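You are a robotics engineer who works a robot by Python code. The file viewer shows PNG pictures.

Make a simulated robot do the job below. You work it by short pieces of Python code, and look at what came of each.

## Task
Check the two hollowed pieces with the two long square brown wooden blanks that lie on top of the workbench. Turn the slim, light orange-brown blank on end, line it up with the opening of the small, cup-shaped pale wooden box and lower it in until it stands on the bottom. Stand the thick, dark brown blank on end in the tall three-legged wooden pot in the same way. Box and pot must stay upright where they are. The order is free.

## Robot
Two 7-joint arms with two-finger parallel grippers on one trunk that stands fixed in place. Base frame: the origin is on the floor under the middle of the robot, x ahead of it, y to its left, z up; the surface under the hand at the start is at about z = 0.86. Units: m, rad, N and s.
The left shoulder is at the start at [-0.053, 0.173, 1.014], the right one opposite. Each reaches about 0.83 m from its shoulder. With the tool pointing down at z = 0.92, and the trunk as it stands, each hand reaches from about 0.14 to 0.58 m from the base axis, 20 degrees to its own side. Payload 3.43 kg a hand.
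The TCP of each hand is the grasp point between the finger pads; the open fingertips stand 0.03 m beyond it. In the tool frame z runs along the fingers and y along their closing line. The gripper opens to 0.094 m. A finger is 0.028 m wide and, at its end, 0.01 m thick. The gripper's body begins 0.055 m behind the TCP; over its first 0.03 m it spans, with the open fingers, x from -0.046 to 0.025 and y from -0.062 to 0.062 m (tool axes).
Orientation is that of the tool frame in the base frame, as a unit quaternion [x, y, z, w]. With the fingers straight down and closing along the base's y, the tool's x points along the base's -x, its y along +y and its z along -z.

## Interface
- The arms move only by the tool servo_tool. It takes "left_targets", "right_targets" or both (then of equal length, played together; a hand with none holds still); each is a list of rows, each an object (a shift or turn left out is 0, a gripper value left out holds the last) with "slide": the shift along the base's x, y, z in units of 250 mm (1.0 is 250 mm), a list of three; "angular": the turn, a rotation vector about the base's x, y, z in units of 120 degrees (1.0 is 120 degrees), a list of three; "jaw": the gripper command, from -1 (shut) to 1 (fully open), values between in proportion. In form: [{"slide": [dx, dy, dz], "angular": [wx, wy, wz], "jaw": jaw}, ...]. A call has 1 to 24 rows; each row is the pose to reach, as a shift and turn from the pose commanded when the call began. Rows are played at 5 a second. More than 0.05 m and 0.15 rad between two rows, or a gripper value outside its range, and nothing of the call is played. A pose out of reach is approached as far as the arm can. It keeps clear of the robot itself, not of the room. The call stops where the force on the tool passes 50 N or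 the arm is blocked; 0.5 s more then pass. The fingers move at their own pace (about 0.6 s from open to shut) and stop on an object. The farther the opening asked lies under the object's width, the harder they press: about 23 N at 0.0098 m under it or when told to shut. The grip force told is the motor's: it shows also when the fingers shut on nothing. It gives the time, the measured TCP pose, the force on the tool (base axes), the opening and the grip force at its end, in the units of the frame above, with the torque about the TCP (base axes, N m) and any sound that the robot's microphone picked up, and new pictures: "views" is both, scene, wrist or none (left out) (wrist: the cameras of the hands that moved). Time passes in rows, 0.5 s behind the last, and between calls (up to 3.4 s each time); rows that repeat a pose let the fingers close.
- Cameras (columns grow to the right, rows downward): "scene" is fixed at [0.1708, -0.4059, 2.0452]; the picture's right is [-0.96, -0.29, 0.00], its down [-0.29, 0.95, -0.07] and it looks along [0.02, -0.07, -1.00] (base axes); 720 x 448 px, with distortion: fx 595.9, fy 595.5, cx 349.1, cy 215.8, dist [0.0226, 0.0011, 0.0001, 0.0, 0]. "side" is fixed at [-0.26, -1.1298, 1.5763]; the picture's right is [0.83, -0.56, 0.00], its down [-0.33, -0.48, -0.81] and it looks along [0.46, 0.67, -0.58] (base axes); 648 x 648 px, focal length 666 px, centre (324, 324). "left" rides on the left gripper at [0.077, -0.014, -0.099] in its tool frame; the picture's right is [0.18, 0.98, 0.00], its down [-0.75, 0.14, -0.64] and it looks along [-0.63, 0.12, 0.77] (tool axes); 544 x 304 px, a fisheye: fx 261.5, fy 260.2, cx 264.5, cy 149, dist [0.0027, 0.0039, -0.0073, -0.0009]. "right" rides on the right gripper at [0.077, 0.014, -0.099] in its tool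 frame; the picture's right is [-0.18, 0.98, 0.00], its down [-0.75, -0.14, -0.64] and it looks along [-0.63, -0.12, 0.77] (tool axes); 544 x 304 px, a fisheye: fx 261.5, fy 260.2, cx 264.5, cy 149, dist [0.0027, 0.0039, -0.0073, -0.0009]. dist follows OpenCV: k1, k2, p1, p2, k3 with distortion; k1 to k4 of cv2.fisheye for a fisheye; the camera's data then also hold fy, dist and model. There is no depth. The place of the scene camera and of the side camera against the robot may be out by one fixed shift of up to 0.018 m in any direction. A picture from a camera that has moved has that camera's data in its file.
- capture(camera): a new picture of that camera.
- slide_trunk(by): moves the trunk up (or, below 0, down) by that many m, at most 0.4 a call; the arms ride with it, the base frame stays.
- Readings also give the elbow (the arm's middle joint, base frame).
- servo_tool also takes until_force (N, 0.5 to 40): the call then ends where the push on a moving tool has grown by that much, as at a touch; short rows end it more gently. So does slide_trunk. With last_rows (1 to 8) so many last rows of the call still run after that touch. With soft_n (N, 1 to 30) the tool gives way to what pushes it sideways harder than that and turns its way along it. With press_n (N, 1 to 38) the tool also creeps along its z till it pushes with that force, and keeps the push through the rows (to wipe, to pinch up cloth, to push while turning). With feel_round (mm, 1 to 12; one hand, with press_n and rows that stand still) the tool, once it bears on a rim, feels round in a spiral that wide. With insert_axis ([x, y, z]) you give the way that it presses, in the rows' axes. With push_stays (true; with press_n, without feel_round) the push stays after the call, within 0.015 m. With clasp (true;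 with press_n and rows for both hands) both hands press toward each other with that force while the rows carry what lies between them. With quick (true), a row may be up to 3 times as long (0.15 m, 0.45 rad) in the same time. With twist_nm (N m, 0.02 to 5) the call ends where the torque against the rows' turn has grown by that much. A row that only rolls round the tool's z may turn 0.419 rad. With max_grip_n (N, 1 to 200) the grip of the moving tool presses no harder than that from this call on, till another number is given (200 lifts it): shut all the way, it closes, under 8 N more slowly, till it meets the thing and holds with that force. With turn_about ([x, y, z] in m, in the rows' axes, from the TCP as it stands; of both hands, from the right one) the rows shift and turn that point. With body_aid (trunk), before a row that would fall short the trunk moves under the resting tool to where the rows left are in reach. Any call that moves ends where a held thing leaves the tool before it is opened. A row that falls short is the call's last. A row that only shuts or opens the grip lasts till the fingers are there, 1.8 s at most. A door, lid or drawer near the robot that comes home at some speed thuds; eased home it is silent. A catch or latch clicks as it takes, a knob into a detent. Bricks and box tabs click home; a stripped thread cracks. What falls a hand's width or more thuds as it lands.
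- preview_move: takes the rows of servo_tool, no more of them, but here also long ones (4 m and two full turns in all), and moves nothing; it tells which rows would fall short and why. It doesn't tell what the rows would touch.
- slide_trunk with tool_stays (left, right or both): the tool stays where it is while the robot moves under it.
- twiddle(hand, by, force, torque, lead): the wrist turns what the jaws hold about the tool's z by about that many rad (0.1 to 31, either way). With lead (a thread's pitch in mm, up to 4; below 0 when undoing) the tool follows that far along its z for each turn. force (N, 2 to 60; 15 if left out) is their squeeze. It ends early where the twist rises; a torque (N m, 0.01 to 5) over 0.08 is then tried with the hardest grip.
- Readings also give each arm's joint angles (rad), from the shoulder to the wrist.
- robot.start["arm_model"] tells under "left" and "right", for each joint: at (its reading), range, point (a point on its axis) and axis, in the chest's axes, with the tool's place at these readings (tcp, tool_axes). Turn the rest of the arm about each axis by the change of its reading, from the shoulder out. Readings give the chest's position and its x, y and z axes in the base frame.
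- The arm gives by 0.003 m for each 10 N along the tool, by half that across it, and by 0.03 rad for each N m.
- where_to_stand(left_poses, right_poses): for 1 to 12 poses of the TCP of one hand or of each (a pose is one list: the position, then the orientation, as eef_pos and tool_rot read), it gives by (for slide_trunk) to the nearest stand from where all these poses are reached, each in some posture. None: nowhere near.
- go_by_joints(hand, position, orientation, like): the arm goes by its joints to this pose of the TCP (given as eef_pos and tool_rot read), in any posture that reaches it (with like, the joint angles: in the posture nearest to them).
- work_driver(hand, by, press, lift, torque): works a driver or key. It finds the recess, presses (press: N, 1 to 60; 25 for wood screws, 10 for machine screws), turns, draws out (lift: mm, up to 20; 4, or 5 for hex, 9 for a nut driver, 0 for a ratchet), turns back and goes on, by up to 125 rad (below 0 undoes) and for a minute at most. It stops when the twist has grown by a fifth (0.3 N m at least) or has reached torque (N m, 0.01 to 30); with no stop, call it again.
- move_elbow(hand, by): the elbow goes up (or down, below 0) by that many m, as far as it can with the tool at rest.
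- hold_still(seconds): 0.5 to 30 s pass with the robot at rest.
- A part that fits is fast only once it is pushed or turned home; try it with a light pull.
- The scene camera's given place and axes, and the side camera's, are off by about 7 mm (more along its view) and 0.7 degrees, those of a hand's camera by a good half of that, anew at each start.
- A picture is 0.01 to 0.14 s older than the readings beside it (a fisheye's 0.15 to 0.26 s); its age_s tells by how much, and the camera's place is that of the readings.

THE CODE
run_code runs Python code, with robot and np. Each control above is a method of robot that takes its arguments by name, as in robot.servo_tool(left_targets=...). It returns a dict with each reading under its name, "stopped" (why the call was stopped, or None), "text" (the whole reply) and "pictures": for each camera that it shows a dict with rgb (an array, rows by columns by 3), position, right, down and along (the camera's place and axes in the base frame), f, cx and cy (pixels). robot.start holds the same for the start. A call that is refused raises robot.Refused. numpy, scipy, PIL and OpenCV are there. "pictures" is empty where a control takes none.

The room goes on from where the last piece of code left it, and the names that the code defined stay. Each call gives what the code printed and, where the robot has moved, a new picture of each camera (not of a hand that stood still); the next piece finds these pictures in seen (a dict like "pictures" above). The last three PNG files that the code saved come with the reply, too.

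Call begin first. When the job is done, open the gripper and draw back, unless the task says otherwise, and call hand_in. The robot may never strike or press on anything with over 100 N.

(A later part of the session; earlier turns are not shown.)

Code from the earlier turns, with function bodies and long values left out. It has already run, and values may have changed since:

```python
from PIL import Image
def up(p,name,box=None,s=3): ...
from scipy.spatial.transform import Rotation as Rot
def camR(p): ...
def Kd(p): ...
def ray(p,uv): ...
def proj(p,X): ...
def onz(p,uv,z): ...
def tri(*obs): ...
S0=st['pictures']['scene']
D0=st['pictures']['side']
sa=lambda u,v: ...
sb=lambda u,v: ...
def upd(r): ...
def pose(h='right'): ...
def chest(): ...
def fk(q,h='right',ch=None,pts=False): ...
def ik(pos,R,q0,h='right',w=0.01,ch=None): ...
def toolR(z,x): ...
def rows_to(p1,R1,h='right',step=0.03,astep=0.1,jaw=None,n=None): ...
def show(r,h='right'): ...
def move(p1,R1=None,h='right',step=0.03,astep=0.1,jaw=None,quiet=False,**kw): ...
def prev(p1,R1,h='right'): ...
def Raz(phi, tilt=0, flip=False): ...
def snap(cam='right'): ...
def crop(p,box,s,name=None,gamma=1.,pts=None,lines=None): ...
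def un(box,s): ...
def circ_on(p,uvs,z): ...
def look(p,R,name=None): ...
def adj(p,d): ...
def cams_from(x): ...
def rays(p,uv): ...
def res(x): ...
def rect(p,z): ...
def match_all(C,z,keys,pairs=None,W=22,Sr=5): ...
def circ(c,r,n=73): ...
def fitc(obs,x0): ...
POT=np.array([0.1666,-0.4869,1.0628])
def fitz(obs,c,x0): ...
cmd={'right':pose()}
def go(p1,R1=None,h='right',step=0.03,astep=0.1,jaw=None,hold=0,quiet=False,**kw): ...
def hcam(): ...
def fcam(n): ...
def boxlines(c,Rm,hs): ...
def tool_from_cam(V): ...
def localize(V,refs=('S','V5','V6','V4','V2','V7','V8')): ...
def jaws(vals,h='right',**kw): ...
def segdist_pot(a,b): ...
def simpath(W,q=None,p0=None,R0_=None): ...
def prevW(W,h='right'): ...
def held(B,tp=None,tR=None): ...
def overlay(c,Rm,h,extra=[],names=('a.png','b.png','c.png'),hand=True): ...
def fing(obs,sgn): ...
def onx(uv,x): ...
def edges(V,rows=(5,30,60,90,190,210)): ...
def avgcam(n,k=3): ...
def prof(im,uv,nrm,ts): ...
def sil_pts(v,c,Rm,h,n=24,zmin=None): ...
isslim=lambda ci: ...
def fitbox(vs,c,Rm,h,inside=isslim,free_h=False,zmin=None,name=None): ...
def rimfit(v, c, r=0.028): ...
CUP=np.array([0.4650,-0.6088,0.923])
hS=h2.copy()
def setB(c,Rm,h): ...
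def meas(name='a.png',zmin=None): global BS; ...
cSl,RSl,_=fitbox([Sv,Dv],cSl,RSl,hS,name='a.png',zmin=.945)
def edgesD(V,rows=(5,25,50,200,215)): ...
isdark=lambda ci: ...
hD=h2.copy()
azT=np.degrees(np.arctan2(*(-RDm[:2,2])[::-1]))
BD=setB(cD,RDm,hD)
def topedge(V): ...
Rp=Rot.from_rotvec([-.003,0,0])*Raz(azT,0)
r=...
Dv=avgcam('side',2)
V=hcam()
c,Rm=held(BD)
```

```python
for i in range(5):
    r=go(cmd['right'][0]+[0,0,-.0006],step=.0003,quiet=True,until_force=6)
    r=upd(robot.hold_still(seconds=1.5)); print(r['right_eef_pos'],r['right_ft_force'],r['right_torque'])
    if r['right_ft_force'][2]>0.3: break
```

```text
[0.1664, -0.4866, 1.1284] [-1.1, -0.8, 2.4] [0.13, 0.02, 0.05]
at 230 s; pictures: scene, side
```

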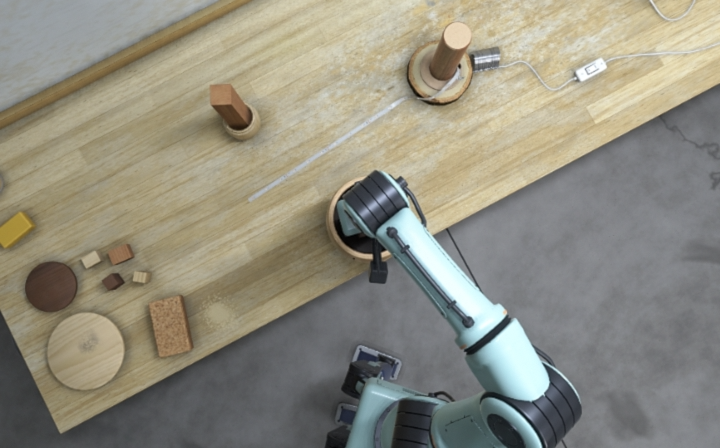

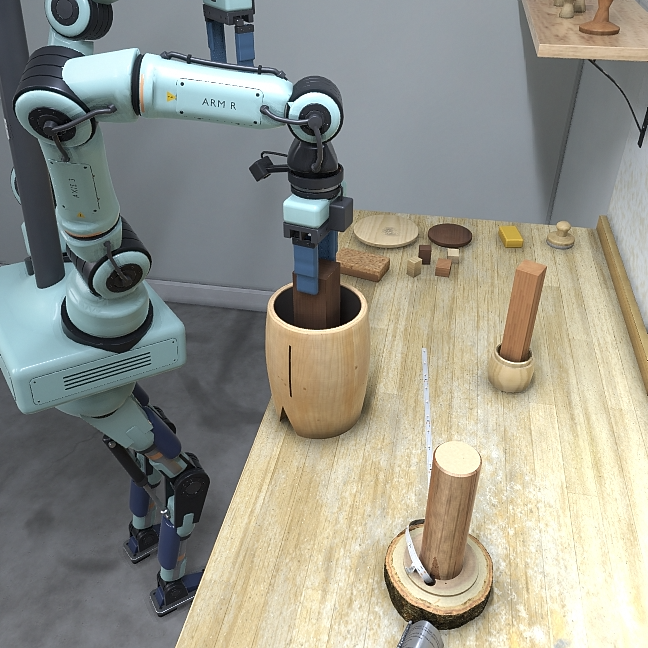

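```python
cD,RDm=held(BD)
jaws([-.05,.05,.15,.3,.5,.75,1,1])
go(cmd['right'][0]+[0,0,.09],step=.01,quiet=True)
V=hcam()
go([.2,-.29,1.25],Raz(-30,0),step=.02)
show(upd(robot.hold_still(seconds=3)))
Sv=avgcam('scene',2);Dv=avgcam('side',2)
cSl,RSl,_=fitbox([Sv,Dv],cSl,RSl,hS,zmin=.945); print('slim foot',cSl-RSl[:,0]*hS[0],RSl[:,0])
L=boxlines(cD,RDm,hD)+[circ(POT,.0606),circ(CUP,.0261)]+boxlines(cSl,RSl,hS)
crop(Dv,(250,230,570,450),4,'a.png',lines=[proj(Dv,l) for l in L])
crop(Sv,(190,70,430,275),5,'b.png',gamma=.7,lines=[proj(Sv,l) for l in L])
d1=np.clip(np.abs(Sv['rgb'].astype(int)-S0['rgb']).max(2)*3,0,255).astype(np.uint8);d2=np.clip(np.abs(Dv['rgb'].astype(int)-D0['rgb']).max(2)*3,0,255).astype(np.uint8)
Image.fromarray(np.hstack([np.pad(d1,((0,200),(0,0))),d2])).save('c.png')
```

```text
stop None | p [ 0.1665 -0.4867  1.1287] q [ 0.487  0.873 -0.003  0.   ] F [-0.4, 0.6, 0.0] T [0.0, -0.02, 0.03] w 0.0937 0.1
   j [-0.087, -0.316, -0.665, 1.71, -0.447, 1.421, 0.435] elb [-0.0763, -0.3091, 1.3458] chest [-0.0568, -0.0, 1.0575]
stop None | p [ 0.2003 -0.2885  1.25  ] q [ 0.261  0.965 -0.002 -0.001] F [0.1, 0.3, 0.0] T [0.02, 0.02, 0.0] w 0.0937 0.1
   j [-0.262, -0.356, -0.044, 1.648, -0.391, 1.829, 0.632] elb [-0.0781, -0.3015, 1.3458] chest [-0.0571, -0.0, 1.0572]
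   err [ 0.0003  0.0015  0.     -0.0033  0.003  -0.0047]
stop None | p [ 0.2005 -0.2887  1.25  ] q [ 0.261  0.965 -0.002 -0.001] F [-0.1, 0.0, 0.5] T [0.02, -0.01, 0.02] w 0.0937 0.1
   j [-0.262, -0.356, -0.045, 1.646, -0.391, 1.827, 0.632] elb [-0.0781, -0.3015, 1.3458] chest [-0.0571, -0.0, 1.0572]
fit n [42, 41] res px 0.098 bias [-0.1304  0.0146] h [0.1063 0.0172 0.0172]
slim foot [ 0.4659 -0.6081  0.8696] [-0.0055 -0.0055  1.    ]
at 240 s; pictures: scene, right, side, a.png, b.png, c.png
```

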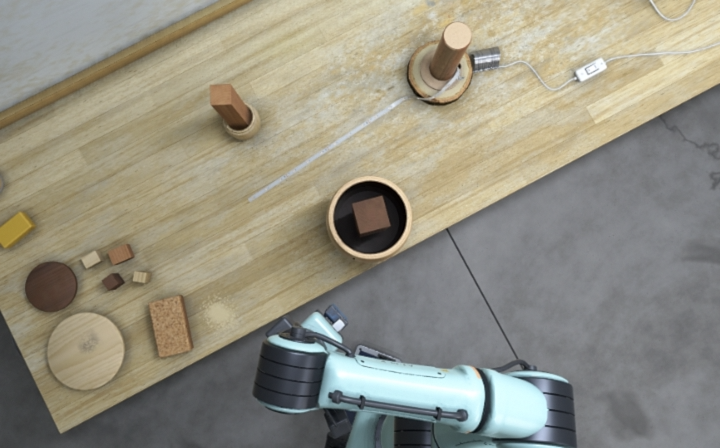

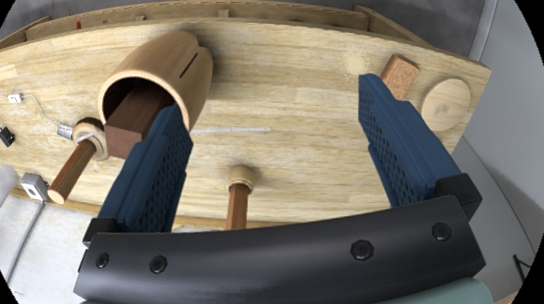

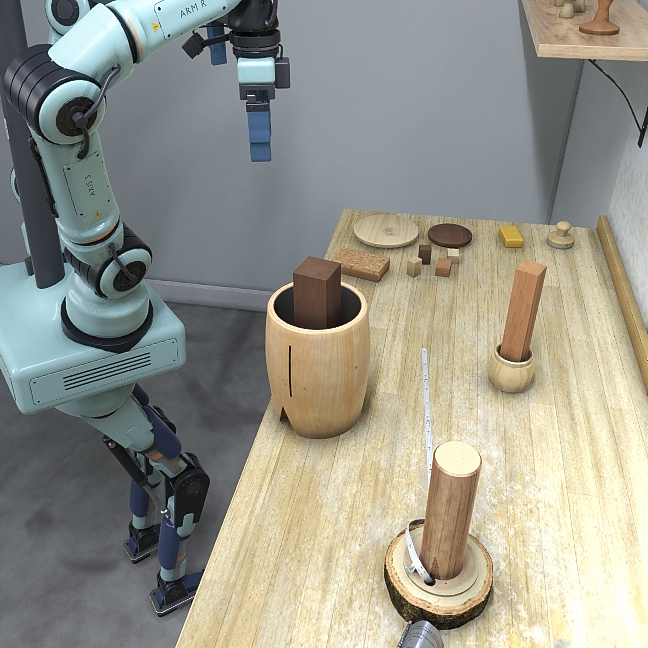

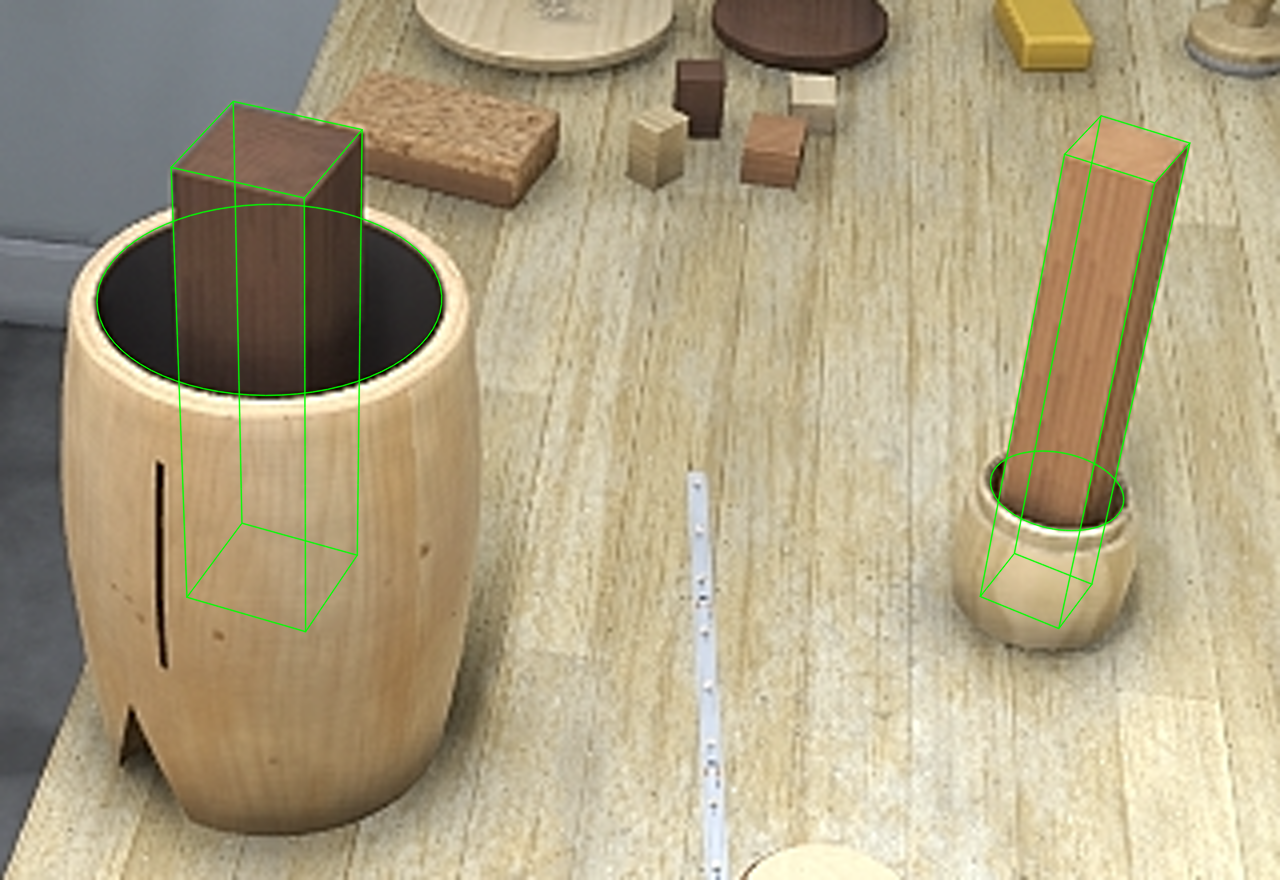

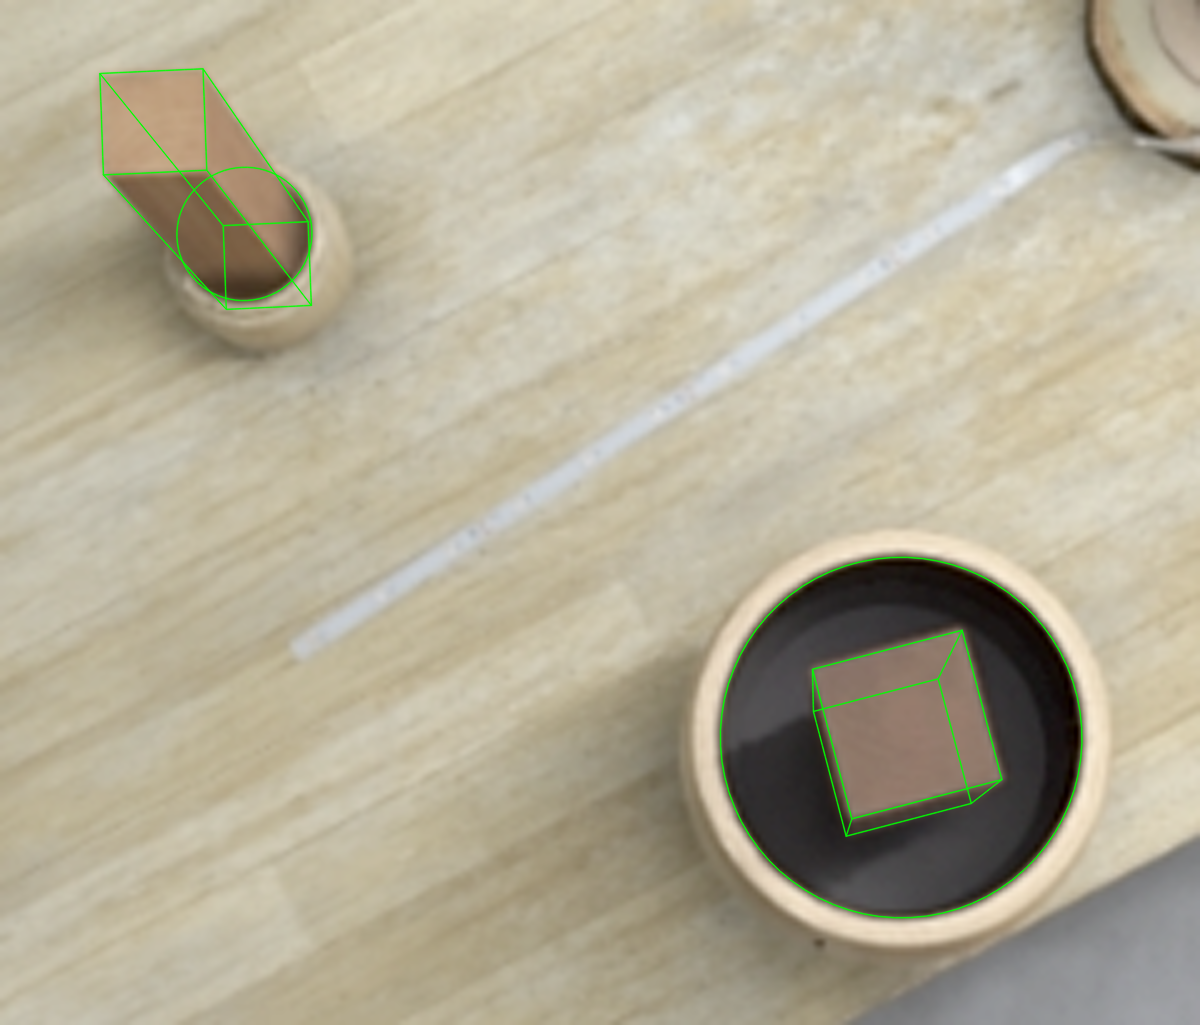

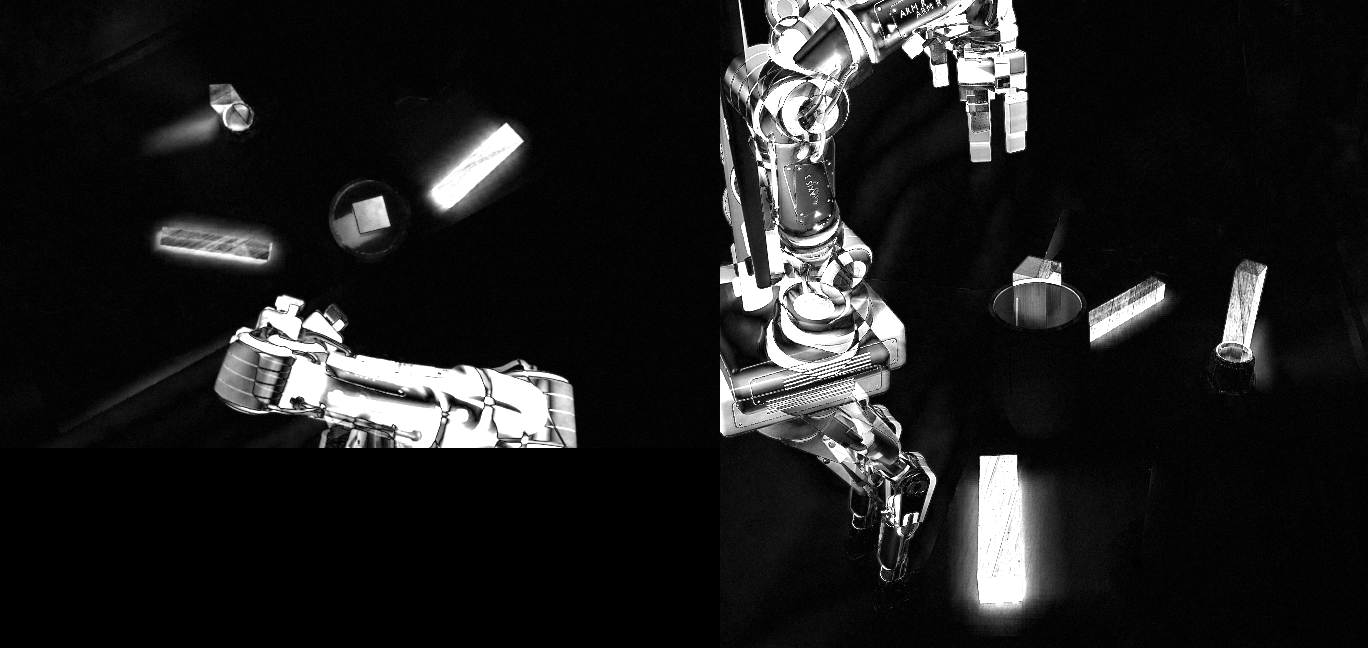

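Request:
hand_in()

```text
Handed in.
```

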